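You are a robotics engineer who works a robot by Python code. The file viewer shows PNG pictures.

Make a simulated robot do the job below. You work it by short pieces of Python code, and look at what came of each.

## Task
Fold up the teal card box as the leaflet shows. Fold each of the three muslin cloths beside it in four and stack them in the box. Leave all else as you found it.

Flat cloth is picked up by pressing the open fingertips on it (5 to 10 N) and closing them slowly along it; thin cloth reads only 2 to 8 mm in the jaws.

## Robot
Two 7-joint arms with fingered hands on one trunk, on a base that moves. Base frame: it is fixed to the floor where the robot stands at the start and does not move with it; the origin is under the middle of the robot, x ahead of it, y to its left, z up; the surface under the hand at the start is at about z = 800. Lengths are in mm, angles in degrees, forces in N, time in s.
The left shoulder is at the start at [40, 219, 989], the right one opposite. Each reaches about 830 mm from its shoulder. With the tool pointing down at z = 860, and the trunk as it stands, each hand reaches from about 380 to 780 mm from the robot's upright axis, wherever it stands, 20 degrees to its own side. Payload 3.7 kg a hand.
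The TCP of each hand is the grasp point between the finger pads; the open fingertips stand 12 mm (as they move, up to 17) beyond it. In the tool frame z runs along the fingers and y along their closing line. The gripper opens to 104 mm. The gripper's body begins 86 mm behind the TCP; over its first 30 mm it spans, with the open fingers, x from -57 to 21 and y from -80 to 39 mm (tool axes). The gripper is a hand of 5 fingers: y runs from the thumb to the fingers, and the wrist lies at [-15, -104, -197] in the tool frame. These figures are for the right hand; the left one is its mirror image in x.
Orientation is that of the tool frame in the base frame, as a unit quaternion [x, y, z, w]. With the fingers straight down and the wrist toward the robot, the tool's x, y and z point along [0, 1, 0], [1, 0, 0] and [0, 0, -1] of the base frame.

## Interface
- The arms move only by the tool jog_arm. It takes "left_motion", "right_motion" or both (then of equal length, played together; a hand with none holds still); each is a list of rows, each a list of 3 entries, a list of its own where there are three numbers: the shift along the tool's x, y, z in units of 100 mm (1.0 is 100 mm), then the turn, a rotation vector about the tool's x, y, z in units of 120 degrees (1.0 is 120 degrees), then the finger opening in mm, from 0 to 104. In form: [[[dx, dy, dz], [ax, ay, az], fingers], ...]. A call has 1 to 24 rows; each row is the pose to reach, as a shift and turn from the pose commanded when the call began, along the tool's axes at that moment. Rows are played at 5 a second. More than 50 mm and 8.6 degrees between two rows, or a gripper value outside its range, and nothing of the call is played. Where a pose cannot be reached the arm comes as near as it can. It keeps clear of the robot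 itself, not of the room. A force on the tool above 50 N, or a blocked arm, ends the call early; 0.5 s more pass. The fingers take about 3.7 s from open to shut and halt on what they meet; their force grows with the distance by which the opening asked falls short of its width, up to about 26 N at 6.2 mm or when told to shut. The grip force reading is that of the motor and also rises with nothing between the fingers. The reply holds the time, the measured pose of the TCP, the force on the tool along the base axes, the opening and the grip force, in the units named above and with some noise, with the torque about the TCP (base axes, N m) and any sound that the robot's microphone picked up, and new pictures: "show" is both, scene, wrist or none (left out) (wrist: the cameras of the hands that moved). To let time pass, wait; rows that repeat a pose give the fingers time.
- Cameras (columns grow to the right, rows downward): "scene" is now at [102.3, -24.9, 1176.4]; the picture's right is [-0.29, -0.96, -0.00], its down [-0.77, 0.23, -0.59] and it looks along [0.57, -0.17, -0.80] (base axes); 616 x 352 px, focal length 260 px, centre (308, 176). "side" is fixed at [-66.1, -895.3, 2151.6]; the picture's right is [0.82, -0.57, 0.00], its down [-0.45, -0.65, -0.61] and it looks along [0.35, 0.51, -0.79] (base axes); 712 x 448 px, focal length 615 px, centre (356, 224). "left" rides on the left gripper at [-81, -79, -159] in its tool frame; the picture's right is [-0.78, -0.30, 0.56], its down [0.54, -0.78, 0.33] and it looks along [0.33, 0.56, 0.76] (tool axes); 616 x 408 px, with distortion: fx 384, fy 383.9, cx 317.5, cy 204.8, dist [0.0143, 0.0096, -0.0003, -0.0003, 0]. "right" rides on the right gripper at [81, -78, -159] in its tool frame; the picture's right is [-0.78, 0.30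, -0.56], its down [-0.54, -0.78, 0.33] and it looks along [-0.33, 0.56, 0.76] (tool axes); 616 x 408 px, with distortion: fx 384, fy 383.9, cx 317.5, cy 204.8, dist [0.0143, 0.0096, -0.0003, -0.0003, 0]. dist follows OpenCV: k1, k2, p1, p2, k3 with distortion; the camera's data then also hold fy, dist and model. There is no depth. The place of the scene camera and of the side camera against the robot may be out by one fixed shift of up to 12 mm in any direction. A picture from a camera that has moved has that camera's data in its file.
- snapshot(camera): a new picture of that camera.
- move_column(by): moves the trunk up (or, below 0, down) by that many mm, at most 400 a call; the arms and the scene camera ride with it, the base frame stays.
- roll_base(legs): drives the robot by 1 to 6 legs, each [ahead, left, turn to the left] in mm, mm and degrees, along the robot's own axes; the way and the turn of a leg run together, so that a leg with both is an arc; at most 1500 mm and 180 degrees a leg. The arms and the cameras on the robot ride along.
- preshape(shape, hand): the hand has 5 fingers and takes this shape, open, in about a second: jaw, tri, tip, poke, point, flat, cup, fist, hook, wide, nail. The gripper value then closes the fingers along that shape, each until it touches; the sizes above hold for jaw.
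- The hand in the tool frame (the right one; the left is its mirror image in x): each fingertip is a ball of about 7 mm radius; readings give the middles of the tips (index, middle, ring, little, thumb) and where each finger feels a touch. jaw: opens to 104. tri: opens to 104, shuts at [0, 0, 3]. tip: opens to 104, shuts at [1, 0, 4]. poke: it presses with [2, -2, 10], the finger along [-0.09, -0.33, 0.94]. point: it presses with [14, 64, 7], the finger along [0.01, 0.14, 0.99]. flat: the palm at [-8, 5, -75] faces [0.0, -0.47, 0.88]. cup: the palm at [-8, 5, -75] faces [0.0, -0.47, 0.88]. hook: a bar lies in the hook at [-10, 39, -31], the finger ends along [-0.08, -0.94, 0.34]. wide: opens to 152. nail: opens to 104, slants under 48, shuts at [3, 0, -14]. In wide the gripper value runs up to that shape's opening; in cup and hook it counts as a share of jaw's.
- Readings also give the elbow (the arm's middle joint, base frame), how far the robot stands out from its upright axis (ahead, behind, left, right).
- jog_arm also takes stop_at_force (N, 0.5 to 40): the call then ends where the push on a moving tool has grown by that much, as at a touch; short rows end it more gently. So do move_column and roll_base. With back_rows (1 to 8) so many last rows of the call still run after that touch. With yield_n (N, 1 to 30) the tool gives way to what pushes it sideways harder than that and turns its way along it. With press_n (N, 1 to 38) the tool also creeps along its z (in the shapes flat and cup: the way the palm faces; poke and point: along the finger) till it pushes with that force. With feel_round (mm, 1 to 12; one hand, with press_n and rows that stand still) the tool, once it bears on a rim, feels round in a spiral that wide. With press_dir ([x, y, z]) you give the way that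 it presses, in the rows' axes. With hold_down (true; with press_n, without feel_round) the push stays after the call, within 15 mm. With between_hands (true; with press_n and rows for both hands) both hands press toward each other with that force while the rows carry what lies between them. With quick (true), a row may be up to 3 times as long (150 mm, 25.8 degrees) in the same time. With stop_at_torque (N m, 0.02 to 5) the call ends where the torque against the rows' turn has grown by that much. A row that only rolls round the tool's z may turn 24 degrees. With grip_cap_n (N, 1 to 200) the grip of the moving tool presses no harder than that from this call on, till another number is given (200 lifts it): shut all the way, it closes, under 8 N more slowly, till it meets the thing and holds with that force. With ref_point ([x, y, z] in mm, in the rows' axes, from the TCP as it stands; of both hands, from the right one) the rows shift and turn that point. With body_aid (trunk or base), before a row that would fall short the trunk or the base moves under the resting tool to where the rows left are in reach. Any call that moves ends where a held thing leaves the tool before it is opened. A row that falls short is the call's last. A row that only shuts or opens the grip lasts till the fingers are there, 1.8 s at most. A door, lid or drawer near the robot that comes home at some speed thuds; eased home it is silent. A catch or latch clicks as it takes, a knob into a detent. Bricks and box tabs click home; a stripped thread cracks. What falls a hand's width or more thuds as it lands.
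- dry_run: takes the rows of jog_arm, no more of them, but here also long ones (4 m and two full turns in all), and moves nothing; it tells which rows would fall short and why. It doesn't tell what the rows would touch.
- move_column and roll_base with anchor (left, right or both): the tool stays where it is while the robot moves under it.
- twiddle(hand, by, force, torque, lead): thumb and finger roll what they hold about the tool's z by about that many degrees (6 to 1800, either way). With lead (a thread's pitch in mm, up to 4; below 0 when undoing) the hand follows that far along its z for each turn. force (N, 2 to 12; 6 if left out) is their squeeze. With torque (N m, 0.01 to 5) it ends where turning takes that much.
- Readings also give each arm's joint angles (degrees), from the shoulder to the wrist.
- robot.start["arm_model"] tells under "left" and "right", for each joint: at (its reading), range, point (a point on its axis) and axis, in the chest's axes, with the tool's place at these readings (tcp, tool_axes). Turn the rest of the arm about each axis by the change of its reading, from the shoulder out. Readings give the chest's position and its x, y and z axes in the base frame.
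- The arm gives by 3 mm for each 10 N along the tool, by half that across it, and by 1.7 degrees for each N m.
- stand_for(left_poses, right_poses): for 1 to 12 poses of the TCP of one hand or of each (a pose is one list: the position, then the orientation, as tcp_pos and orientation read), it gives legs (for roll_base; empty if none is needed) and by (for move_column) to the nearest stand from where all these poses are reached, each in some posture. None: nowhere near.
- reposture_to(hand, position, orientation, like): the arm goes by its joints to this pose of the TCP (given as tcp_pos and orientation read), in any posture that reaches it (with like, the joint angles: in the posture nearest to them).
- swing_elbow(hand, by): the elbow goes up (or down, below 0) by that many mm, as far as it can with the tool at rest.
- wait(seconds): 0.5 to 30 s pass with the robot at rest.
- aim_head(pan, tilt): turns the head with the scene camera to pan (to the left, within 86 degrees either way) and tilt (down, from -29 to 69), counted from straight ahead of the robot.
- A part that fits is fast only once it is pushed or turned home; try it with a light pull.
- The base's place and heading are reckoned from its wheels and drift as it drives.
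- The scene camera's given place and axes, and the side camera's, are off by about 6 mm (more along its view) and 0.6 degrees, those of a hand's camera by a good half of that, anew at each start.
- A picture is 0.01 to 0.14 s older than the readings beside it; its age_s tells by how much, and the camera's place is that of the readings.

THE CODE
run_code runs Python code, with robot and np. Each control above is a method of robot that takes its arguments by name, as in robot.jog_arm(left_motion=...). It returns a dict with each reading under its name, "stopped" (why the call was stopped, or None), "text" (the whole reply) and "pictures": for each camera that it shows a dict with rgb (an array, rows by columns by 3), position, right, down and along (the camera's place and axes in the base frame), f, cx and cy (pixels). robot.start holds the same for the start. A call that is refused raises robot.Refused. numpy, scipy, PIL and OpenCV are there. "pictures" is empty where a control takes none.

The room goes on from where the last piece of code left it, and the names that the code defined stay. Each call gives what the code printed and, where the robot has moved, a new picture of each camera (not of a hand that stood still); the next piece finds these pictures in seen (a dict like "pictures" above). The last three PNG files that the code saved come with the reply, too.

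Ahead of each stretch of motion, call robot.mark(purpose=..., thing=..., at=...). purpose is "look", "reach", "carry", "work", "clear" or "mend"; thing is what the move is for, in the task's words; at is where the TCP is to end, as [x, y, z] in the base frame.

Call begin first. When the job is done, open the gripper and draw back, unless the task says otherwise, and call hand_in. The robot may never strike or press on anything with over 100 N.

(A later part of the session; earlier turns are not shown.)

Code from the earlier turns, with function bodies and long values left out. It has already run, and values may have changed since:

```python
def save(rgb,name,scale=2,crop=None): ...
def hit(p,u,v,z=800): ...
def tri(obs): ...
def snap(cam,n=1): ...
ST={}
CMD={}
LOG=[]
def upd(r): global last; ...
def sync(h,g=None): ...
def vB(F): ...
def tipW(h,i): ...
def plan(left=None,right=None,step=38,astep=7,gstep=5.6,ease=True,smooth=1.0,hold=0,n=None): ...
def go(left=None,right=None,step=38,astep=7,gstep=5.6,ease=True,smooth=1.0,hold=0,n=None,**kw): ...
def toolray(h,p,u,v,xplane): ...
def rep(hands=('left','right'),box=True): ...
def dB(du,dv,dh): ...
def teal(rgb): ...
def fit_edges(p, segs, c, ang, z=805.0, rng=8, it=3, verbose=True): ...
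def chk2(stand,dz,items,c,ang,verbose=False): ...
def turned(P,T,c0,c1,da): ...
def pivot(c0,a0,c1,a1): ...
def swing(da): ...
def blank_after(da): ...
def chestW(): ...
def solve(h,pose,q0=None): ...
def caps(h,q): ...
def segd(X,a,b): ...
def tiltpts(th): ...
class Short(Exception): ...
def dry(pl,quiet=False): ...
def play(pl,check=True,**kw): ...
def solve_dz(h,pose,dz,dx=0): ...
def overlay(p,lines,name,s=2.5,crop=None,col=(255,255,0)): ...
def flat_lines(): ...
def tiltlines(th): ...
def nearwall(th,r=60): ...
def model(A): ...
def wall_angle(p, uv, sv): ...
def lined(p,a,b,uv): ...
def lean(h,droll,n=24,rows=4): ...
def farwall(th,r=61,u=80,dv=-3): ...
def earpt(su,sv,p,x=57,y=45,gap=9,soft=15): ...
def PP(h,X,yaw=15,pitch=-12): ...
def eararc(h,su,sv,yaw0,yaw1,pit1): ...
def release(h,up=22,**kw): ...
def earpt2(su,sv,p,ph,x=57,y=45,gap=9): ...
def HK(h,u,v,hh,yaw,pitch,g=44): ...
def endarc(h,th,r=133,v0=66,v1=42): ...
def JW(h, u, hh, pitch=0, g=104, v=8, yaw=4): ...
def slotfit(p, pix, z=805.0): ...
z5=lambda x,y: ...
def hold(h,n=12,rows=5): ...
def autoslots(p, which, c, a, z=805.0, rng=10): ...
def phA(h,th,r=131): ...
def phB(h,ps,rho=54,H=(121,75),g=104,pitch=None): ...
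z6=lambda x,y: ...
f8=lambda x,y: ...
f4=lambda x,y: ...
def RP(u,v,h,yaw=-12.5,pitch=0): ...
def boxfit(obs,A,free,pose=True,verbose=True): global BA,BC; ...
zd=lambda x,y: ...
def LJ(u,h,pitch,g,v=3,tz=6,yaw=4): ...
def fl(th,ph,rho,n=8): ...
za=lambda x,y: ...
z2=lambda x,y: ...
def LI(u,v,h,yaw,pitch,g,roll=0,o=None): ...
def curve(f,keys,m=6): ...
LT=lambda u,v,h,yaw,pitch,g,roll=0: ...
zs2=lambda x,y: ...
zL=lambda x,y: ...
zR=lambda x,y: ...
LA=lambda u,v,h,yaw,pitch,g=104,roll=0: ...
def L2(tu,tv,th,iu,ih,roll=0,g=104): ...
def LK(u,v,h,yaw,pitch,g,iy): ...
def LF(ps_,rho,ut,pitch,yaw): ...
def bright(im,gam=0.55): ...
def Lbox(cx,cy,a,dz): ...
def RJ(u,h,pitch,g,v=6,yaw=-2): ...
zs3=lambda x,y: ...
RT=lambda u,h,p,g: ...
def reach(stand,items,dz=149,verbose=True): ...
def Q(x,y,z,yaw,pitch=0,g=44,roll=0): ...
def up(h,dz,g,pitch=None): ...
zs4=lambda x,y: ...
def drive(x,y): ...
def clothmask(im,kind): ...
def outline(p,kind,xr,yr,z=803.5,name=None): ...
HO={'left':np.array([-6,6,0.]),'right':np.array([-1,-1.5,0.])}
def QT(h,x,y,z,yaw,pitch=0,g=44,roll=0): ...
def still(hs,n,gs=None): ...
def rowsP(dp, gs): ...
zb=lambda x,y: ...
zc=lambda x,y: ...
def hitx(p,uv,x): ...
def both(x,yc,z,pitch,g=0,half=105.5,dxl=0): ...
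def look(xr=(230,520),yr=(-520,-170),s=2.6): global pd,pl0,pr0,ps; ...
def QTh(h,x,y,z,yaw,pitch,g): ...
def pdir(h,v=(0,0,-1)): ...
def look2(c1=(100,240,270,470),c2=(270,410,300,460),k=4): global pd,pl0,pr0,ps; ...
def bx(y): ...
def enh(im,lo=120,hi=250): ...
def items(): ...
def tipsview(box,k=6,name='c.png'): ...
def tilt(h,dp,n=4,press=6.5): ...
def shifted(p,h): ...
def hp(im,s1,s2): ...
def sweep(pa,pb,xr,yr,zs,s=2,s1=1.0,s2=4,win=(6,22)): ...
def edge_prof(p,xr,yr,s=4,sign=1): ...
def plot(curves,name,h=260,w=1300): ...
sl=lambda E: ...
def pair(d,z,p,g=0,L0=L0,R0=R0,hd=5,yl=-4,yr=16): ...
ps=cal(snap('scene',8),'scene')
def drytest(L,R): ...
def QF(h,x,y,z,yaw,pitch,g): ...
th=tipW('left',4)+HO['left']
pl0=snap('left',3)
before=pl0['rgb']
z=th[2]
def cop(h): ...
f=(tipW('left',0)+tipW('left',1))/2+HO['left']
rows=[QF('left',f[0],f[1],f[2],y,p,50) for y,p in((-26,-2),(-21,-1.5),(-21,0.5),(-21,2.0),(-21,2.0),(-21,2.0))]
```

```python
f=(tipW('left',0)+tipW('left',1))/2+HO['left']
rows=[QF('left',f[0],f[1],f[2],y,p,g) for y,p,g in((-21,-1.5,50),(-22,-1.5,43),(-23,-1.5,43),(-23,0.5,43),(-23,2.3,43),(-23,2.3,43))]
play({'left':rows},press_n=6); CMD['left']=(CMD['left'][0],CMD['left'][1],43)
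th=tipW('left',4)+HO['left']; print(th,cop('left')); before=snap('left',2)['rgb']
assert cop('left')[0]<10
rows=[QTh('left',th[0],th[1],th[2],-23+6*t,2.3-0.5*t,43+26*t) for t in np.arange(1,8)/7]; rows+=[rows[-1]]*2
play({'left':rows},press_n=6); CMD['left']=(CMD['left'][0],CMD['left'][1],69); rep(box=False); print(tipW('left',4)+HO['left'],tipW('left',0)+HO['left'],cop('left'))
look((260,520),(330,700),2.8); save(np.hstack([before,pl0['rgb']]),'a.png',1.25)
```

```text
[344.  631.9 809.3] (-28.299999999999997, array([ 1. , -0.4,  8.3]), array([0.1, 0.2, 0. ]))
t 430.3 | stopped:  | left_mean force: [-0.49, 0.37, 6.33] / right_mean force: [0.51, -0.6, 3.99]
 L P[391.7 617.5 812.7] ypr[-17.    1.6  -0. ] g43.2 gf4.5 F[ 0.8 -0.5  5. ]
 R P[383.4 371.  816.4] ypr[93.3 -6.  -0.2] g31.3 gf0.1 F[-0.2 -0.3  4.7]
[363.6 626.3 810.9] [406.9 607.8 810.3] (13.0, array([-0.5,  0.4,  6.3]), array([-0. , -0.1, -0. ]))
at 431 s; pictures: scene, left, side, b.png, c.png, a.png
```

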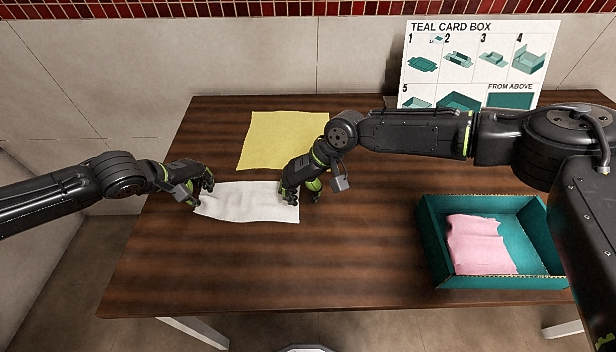

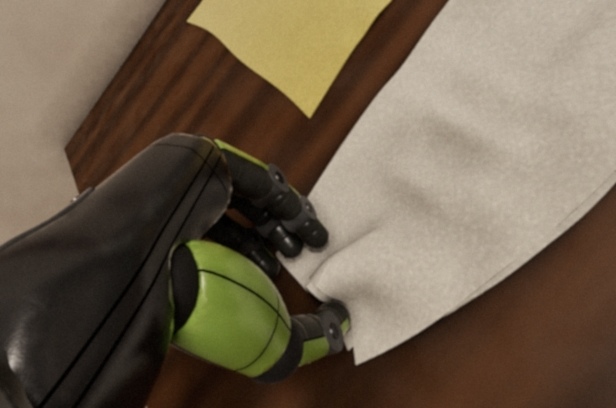

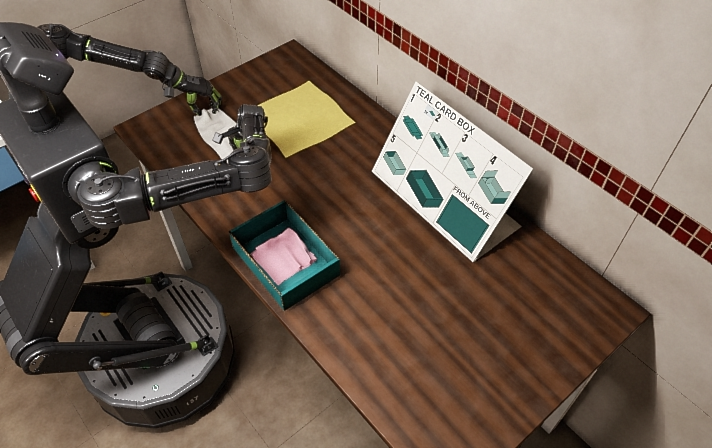

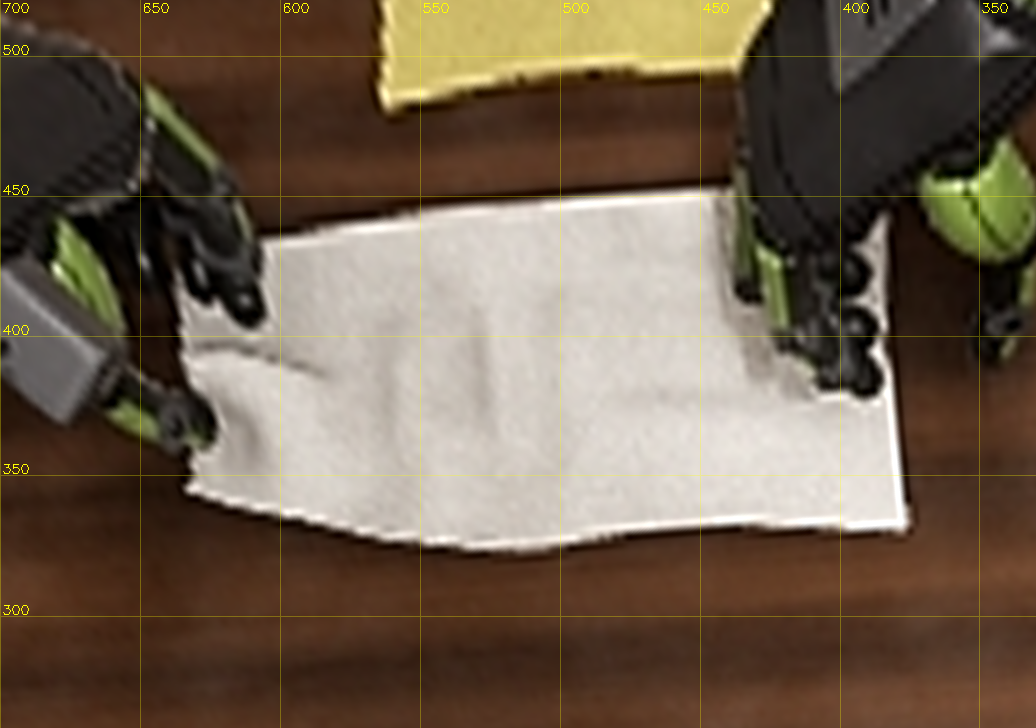

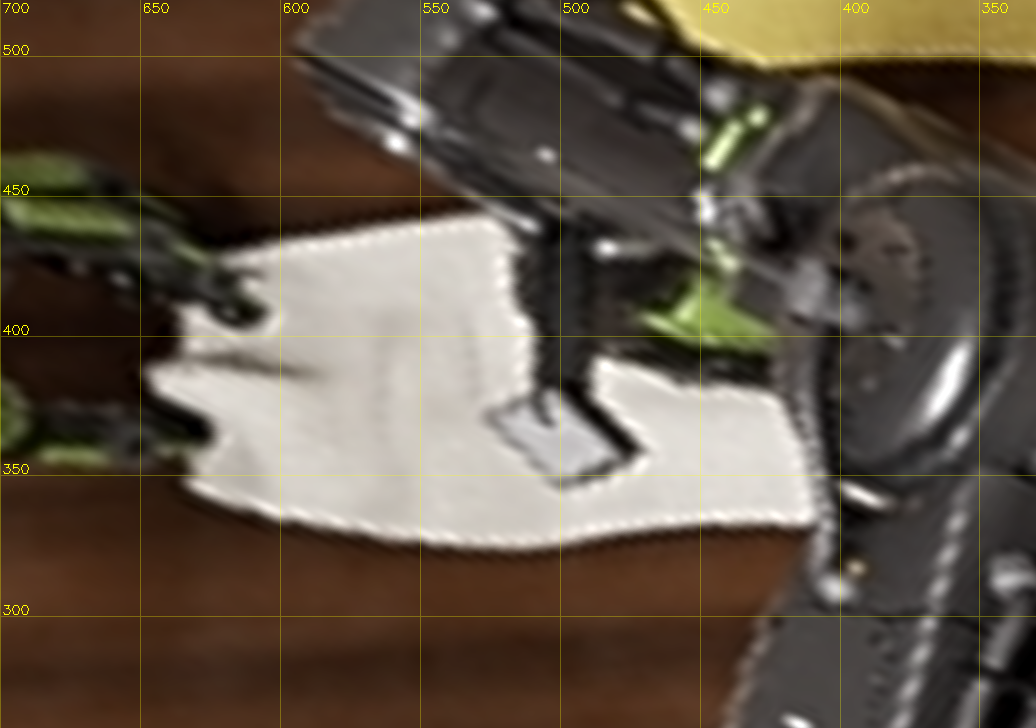

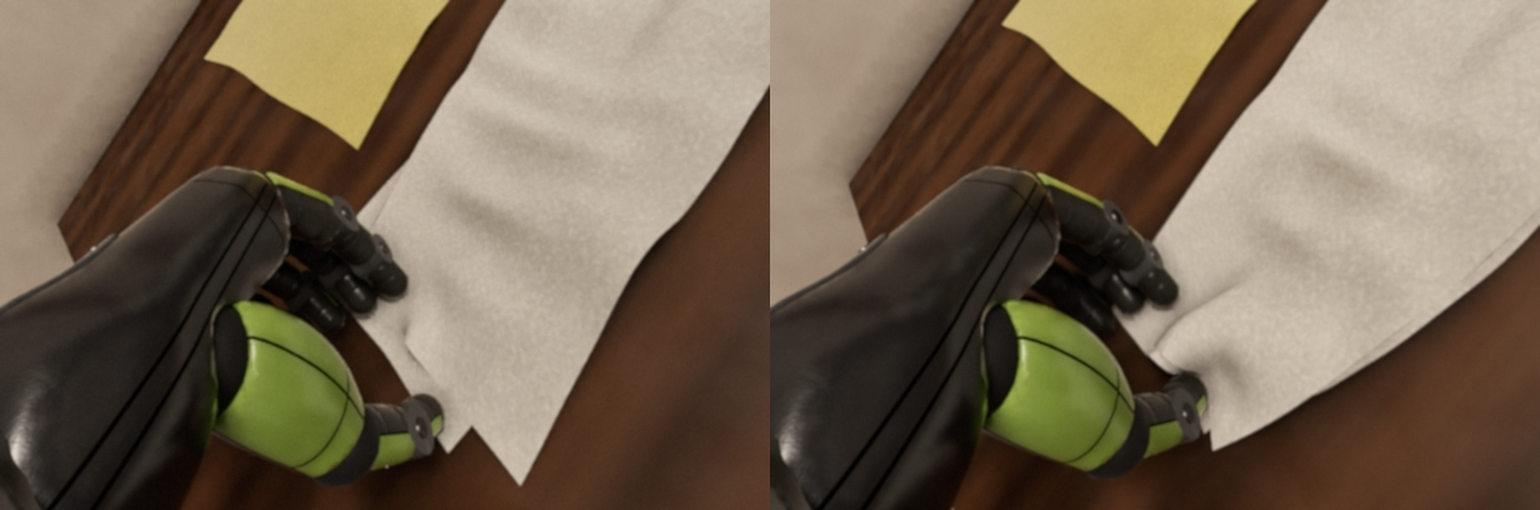

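```python
print(LOG[-1]); print(rows[0][2],rows[-1][2]); print([l for l in LOG[-2].split('\n') if l.startswith('left_g') or l.startswith('left_f') or l.startswith('t:')])
p=snap('left',3); save(p['rgb'],'a.png',1.5)
```

```text
t: 430.3
left_tcp_pos: [391.7, 617.5, 812.7]
left_orientation: [0.804, 0.595, 0.008, 0.011]
left_force: [0.8, -0.5, 5.0]
left_mean force: [-0.49, 0.37, 6.33]
left_torque: [-0.02, -0.08, -0.01]
left_grip_width: 43.2
left_gripper_force: 4.5
left_shape: jaw
left_fingertips: [[-5.4, 25.8, 3.1], [10.9, 32.1, 2.8], [28.2, 29.7, 0.1], [41.5, 31.7, -11.8], [-0.3, -21.0, 1.2]]
left_joint angles: [66.5, 64.4, -85.6, 108.6, 52.8, -43.5, 35.7]
left_elbow: [63.1, 836.0, 1077.2]
right_tcp_pos: [383.4, 371.0, 816.4]
right_orientation: [-0.029, 0.998, -0.052, 0.003]
right_force: [-0.2, -0.3, 4.7]
right_mean force: [0.51, -0.6, 3.99]
right_torque: [0.09, 0.06, 0.01]
right_grip_width: 31.3
right_gripper_force: 0.1
right_shape: jaw
right_fingertips: [[6.5, 22.4, 3.9], [-11.2, 22.5, 3.2], [-28.0, 23.3, 0.4], [-42.8, 24.1, -11.9], [0.0, -22.6, 2.4]]
right_joint angles: [86.6, 21.6, -106.3, 85.1, 105.8, -44.9, -34.3]
right_elbow: [279.7, 35.9, 1113.9]
left joints allow a turn about the tool's z of: [180.0, -150.0]
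trunk travel left (down, up): [-375.0, 97.0]
robot x, y, heading: [-82.1, 329.1, 4.2]
stands out: [560.0, 360.0, 570.0, 390.0]
chest position: [-81.7, 328.9, 1137.0]
chest axes: [[0.9973, 0.073, -0.0013], [-0.073, 0.9973, -0.0009], [0.0012, 0.001, 1.0]]
head pan, tilt: [0.0, 50.0]
46.714285714285715 69.0
['t: 428.0', 'left_force: [1.0, -0.4, 8.3]', 'left_grip_width: 43.7', 'left_gripper_force: 0.0', 'left_fingertips: [[-6.3, 29.0, 4.0], [11.2, 31.1, 4.3], [28.1, 29.4, 0.4], [42.0, 31.1, -12.0], [-0.1, -27.3, 3.6]]']
at 431 s; pictures: a.png
```

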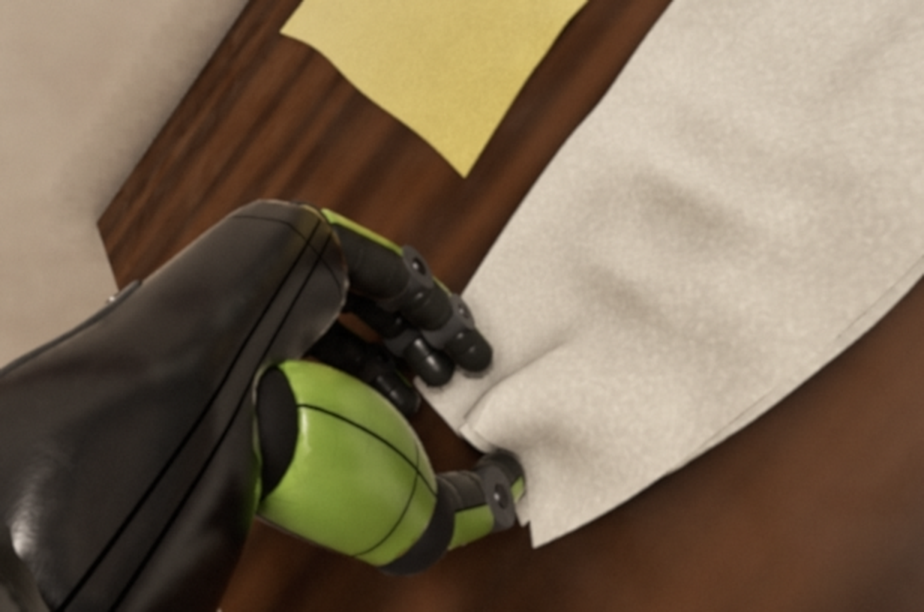

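```python
robot.mark(purpose='reach',thing='white muslin cloth, midline of the doubled strip',at=[384,506,850])
sync('left',62); sync('right',30); L=CMD['left'];R=CMD['right']
pl=plan(left=[(L[0]+[0,0,22],L[1],62),QT('left',420,615,862,-60,0,52),QT('left',430,575,862,-87,0,50)],
        right=[(R[0]+[0,0,22],R[1],32),QT('right',350,385,862,93,-1,44),QT('right',338,425,862,93,0,50)],step=26,smooth=0.6); print(len(pl['left']))
play(pl); rep(box=False)
look((260,520),(330,700),2.8); tipsview((150,150,330,240),8)
```

```text
12
t 433.6 | stopped:  | 
 L P[437.3 572.1 859.5] ypr[-87.    0.2   0.3] g50.3 gf0.0 F[ 0.1 -0.1  0. ]
 R P[333.3 427.3 860. ] ypr[92.8 -0.6  0.4] g49.8 gf0.1 F[ 0.2 -0.6 -0.2]
at 434 s; pictures: scene, right, left, side, a.png, b.png, c.png
```

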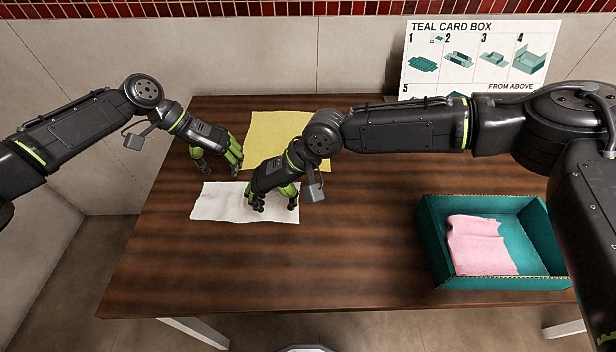

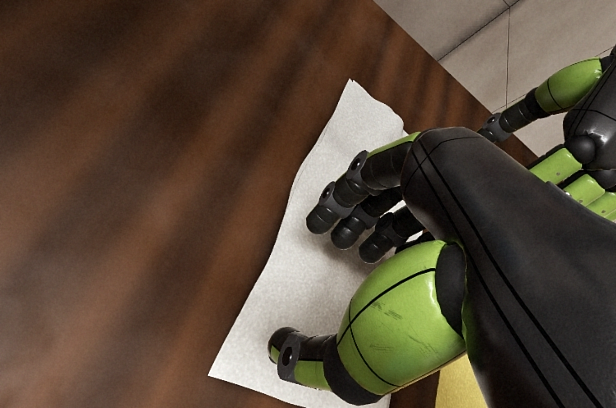

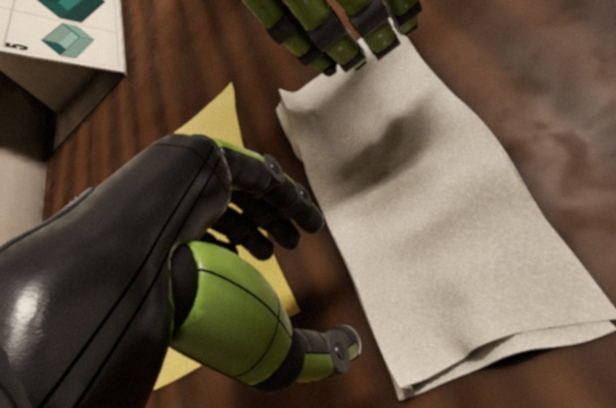

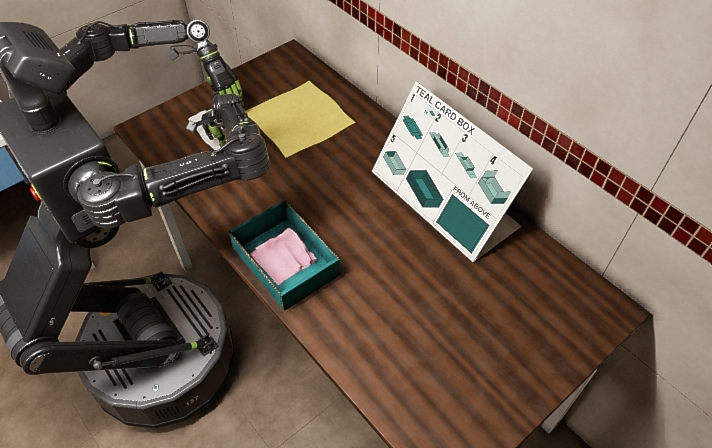

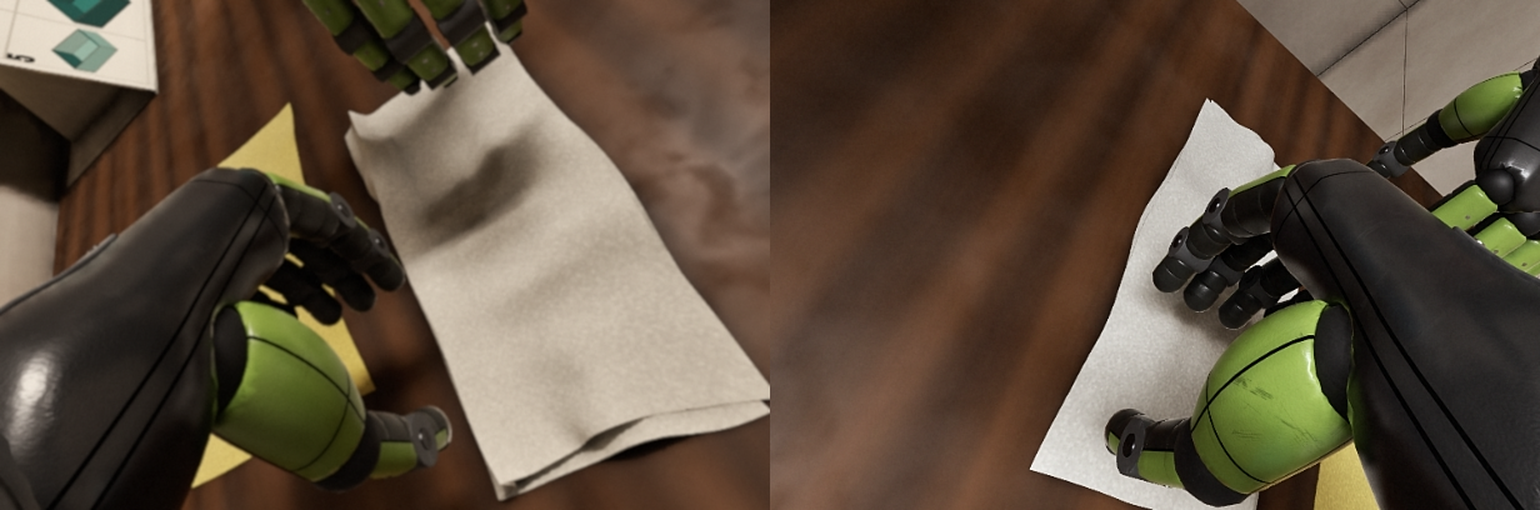

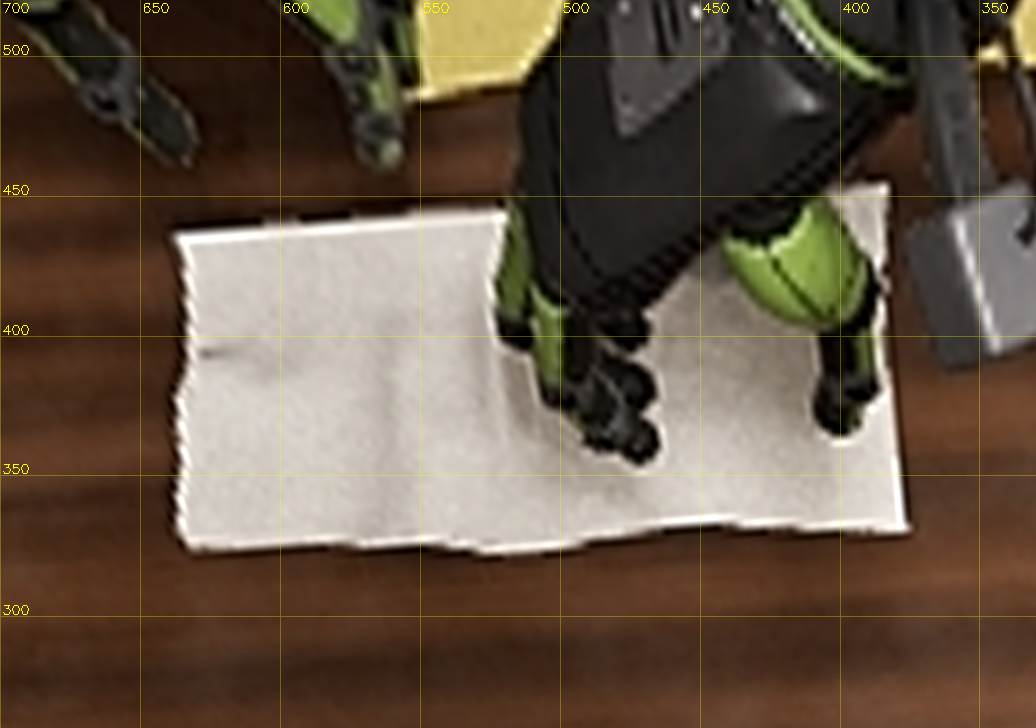

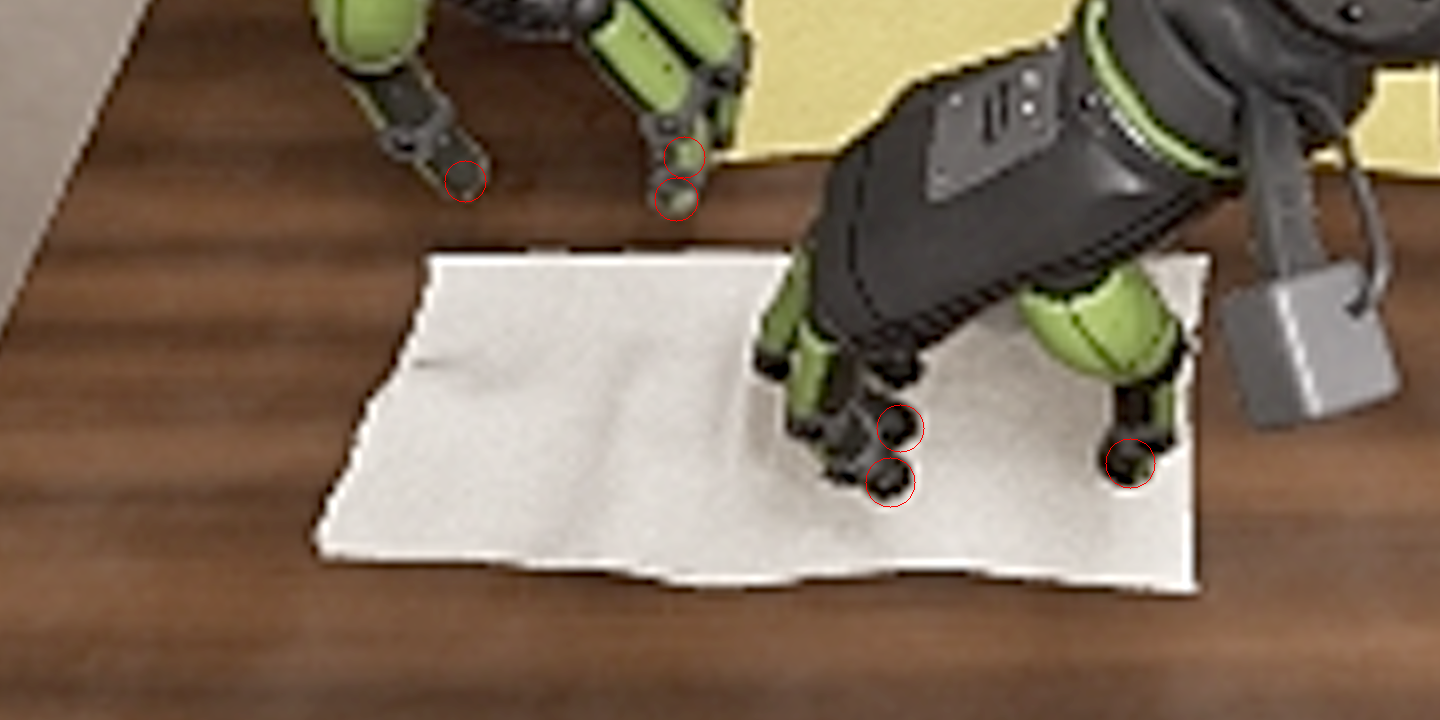

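```python
pl_=shifted(pl0,'left')
print(tri([(pl_,398,387),(ps,150+428/8,150+256/8)]), tri([(pl_,279,89),(ps,150+1210/8,150+256/8)]))
print('bottom crease corner',hit(pl_,402,401,804),'mid crease by z',[hit(pl_,335,243,z).round(0) for z in (805,812,818)],[hit(ps,150+760/8,150+256/8,z).round(0) for z in (805,812,818)])
I=[]
for y,z,p in ((-90,1030,4),(-86,930,8),(36,830,18)):
    xc=301.8-0.063*(y+21); I+=[('right',(xc-62,y,z),93.6,p),('left',(xc+26,y+5,z),-86.4,-p*0.6)]
for st in [(-82,150,4),(-100,80,4),(-110,0,4),(-130,-60,4),(-150,-150,4)]: print(st,reach(st,I,verbose=False).round(0))
reach((-115,-10,4),I)
```

```text
(array([424.7, 628.9, 821.7]), [np.float64(0.8), np.float64(0.8)]) (array([442. , 381.4, 818.6]), [np.float64(1.5), np.float64(1.5)])
bottom crease corner [433.5 633.4 804. ] mid crease by z [array([442., 532., 805.]), array([438., 536., 812.]), array([436., 539., 818.])] [array([444., 530., 805.]), array([439., 527., 812.]), array([434., 525., 818.])]
(-82, 150, 4) [0. 0. 0. 0. 0. 0.]
(-100, 80, 4) [0. 0. 0. 0. 0. 0.]
(-110, 0, 4) [0. 0. 0. 0. 0. 0.]
(-130, -60, 4) [0. 0. 0. 0. 0. 0.]
(-150, -150, 4) [0. 0. 0. 0. 0. 0.]
  right (244.147, -90, 1030) 93.6 4 [105.  57. -92. 121. 123. -59. -31.] 0.0
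  left  (332.147, -85, 1030) -86.4 -2.4 [ 97.  11. -82.  82. 106. -67. -19.] 0.0
  right (243.89500000000004, -86, 930) 93.6 8 [ 93.  60. -99. 122. 115. -45. -39.] 0.0
  left  (331.89500000000004, -81, 930) -86.4 -4.8 [ 86.  11. -85.  84.  96. -63. -19.] 0.0
  right (236.209, 36, 830) 93.6 18 [  77.   40. -105.  113.  100.  -21.  -34.] 0.0
  left  (324.209, 41, 830) -86.4 -10.799999999999999 [ 75.  27. -87.  93.  88. -63. -27.] 0.0
at 434 s; pictures: none, as the robot has not moved
```

```python
robot.mark(purpose='reach',thing='white muslin cloth, midline of the doubled strip',at=[380,506,815])
pl=plan(left=[QT('left',429,512,850,-88,0.5,50),QT('left',425,507.5,823,-88,0.8,50)],right=[QT('right',336,500,848,92,0,50),QT('right',337,505.5,821,92,0,50)],step=16,smooth=0.6)
play(pl,stop_at_force=6); rep(box=False)
look((260,520),(330,700),2.8)
```

```text
t 438.2 | stopped:  | 
 L P[432.6 505.4 820. ] ypr[-87.8   0.8   0.1] g50.3 gf0.1 F[0.1 0.1 0.2]
 R P[332.2 507.2 818.5] ypr[91.9 -0.3  0.1] g49.8 gf0.1 F[ 0.4 -0.3 -0.1]
at 438 s; pictures: scene, right, left, side, a.png, b.png, c.png
```

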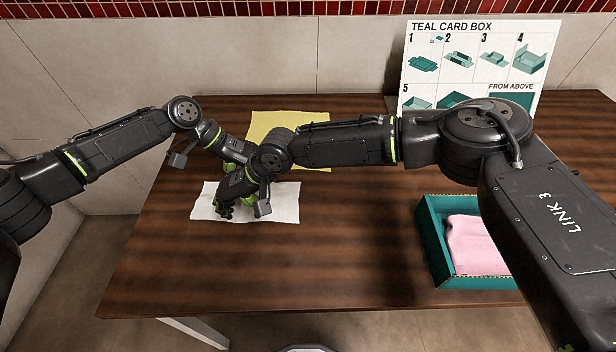

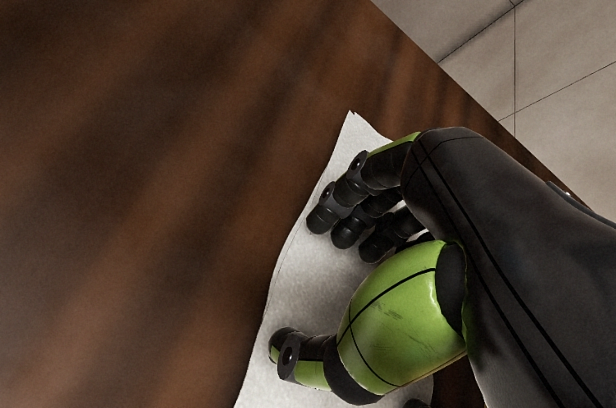

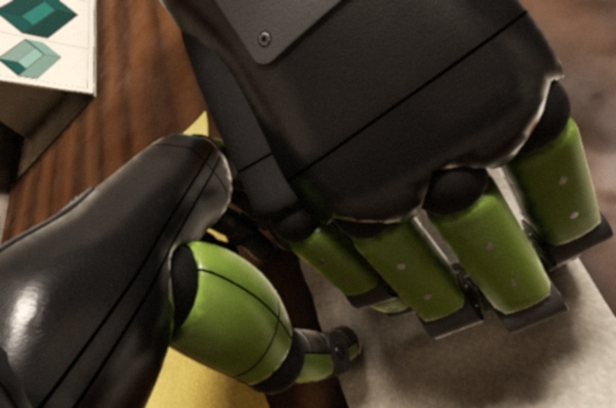

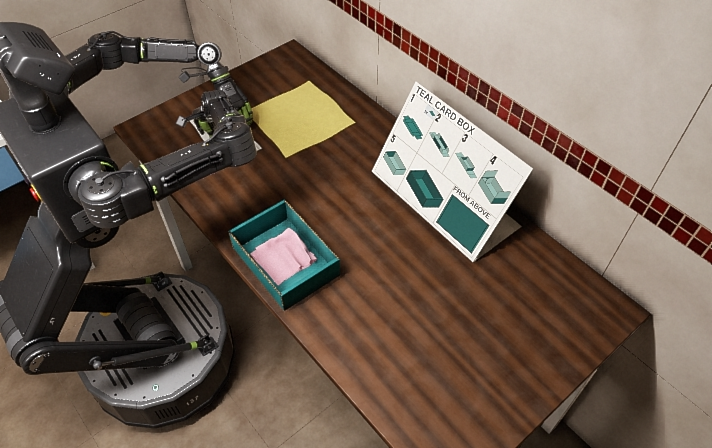

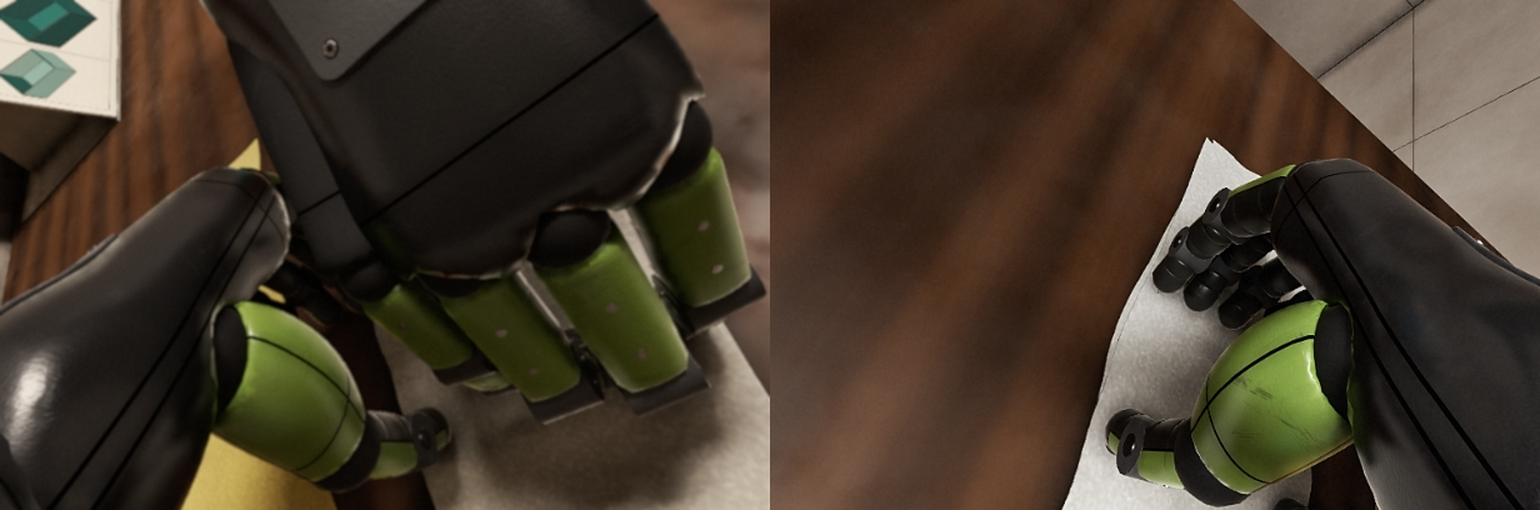

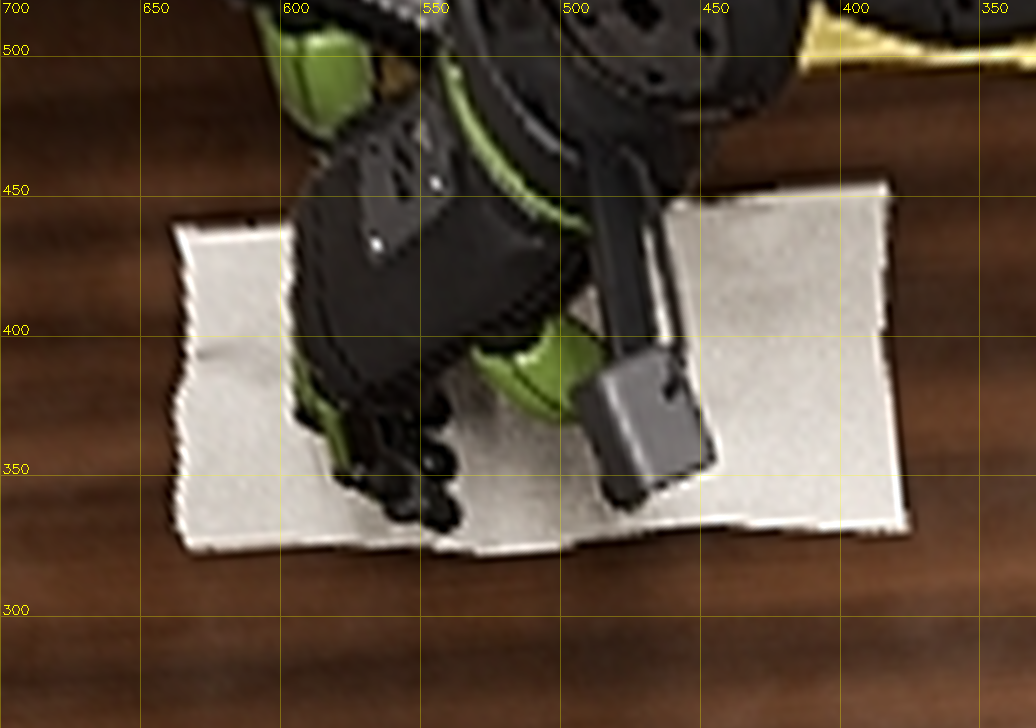

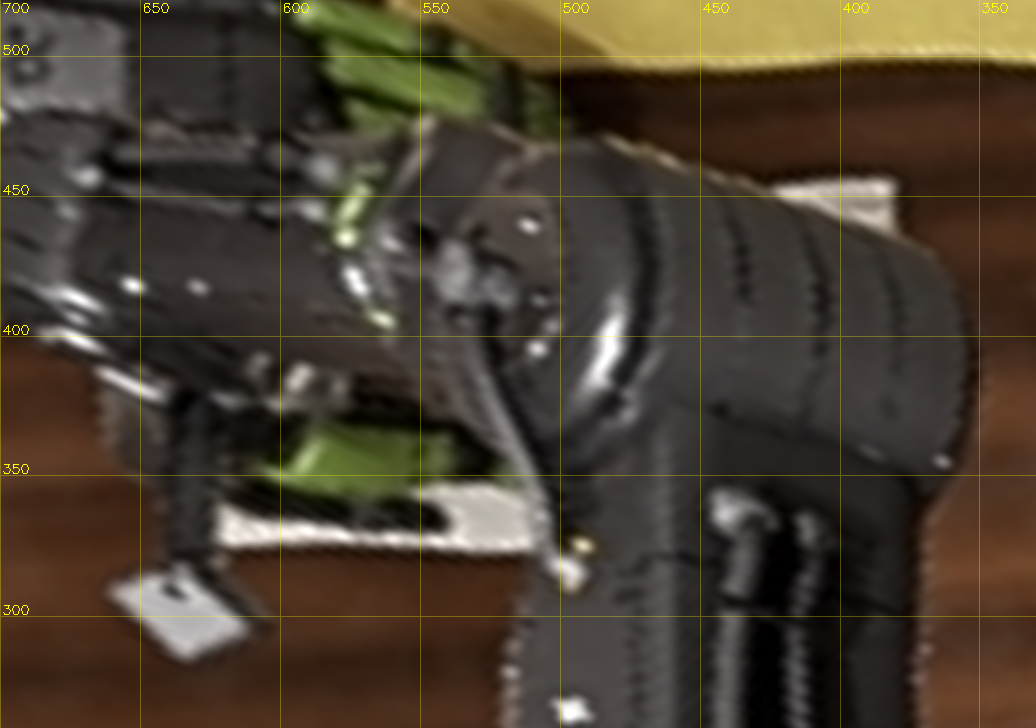

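```python
M0={h:ST[h]['M'].copy() for h in ST}; F0={h:ST[h]['F'].copy() for h in ST}
def cop(h):
    s=ST[h]; F=s['F']-F0[h]; M=s['M']-M0[h]; d=np.array([-(M[1]-0*F[0]),M[0],0])/F[2]*1000; return round(float(d@s['T'][:,1]),1),round(float(d@s['T'][:,0]),1),F.round(1)
r=upd(robot.jog_arm(**still(('left','right'),6),press_n=9))
for h in ST: sync(h)
rep(box=False); print(cop('left'),cop('right'))
for h in ST: print(h,[ (tipW(h,i)+HO[h]).round(1) for i in (0,1,4)])
```

```text
t 439.9 | stopped:  | left_mean force: [-0.75, 0.44, 6.15] / right_mean force: [-0.03, -1.09, 6.91]
 L P[433.1 504.9 813.2] ypr[-87.7   0.6   0.3] g50.8 gf0.0 F[-1.7  0.7  9.4]
 R P[332.5 508.3 814.3] ypr[91.7  0.5 -0. ] g49.1 gf0.2 F[-0.2 -1.5  9.5]
(-19.6, -0.3, array([-1.8,  0.6,  9.2])) (29.1, -3.0, array([-0.6, -1.2,  9.6]))
left [array([420.4, 474.4, 809.4]), array([437.5, 476. , 809.4]), array([423.3, 540.3, 809.7])]
right [array([330. , 537.9, 810.4]), array([347. , 539.1, 810.8]), array([338.2, 474.2, 810.4])]
at 440 s; pictures: scene, right, left, side
```

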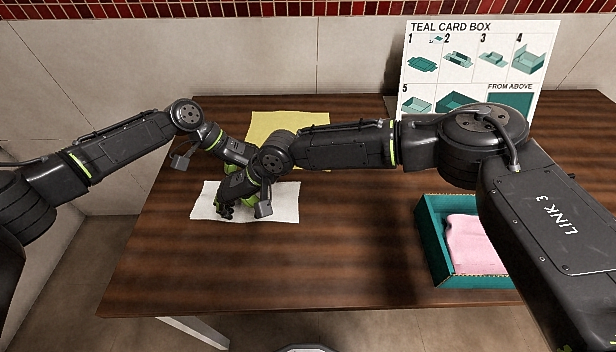

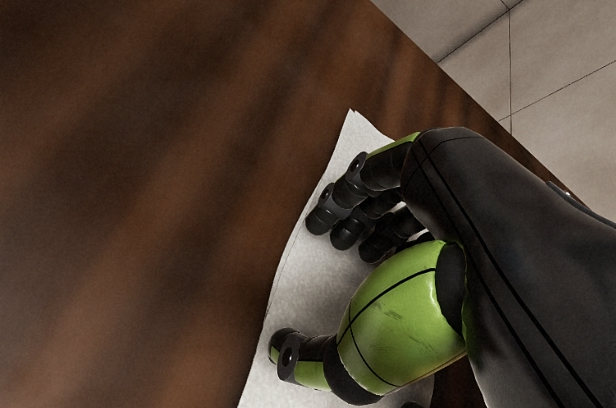

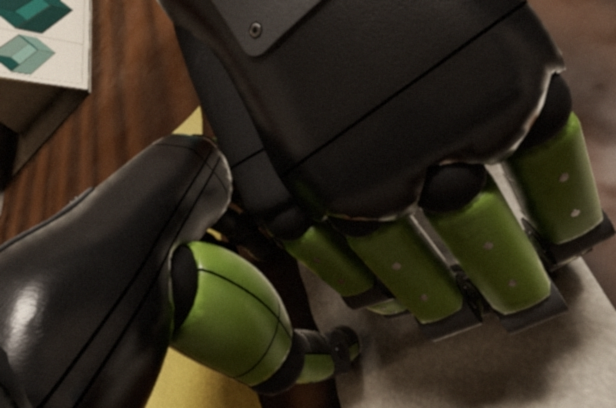

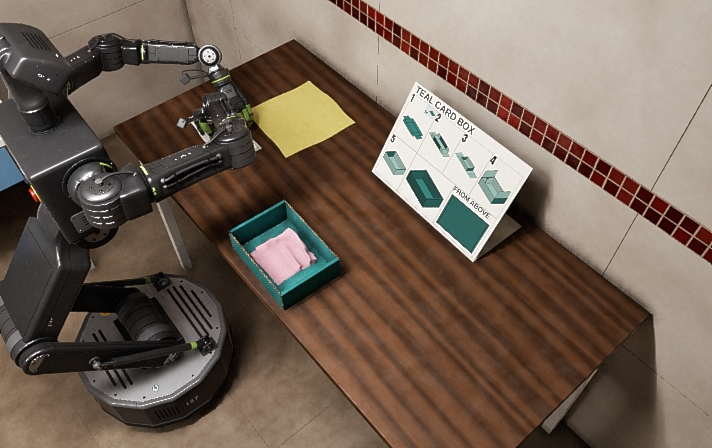

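```python
rl,_=tilt('left',-0.9,4); rr,_=tilt('right',1.4,4)
r=upd(robot.jog_arm(left_motion=rl,right_motion=rr,press_n=9))
for h in ST: sync(h)
rep(box=False); print(cop('left'),cop('right'))
```

```text
t 441.2 | stopped:  | left_mean force: [-1.65, 1.02, 8.84] / right_mean force: [-0.22, -1.39, 10.03]
 L P[433.2 504.6 813.1] ypr[-87.6   0.4   0.5] g50.2 gf0.0 F[-1.8  0.8  8.8]
 R P[332.2 508.5 814.7] ypr[91.9  0.9 -0. ] g51.5 gf0.1 F[-0.4 -0.3  9.4]
(2.4, 1.1, array([-1.9,  0.7,  8.6])) (-30.4, 3.1, array([-0.8,  0. ,  9.5]))
at 441 s; pictures: scene, side
```

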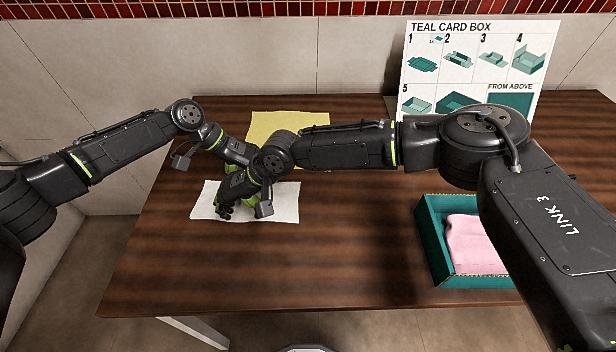

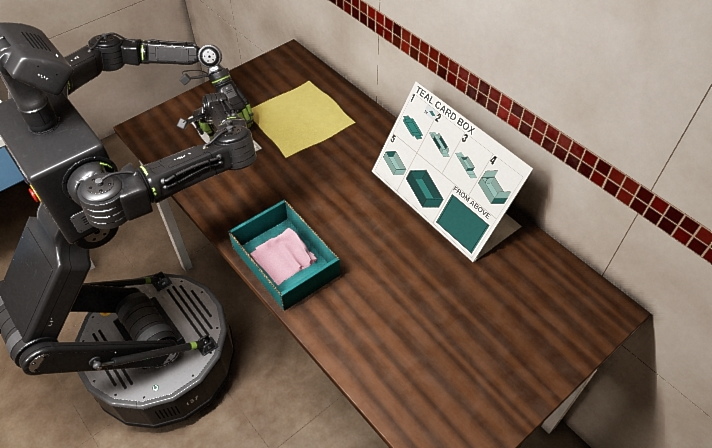

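```python
rr,_=tilt('right',-0.7,3)
r=upd(robot.jog_arm(right_motion=rr,press_n=9)); sync('right')
print(cop('left'),cop('right'))
if abs(cop('right')[0])<16:
    robot.mark(purpose='work',thing='white muslin cloth, second fold',at=[380,506,814])
    r=upd(robot.jog_arm(**still(('left','right'),4,[0]*4),press_n=8.5))
    for h in ST: sync(h,0)
    rep(box=False); print(ST['left']['tips'].round(0).tolist(),ST['right']['tips'].round(0).tolist())
look((260,520),(330,700),2.8)
```

```text
(24.7, 7.5, array([-1. ,  1.2,  8.2])) (22.2, 1.4, array([-0.4,  0.6,  9.5]))
at 442 s; pictures: scene, side, a.png, b.png, c.png
```

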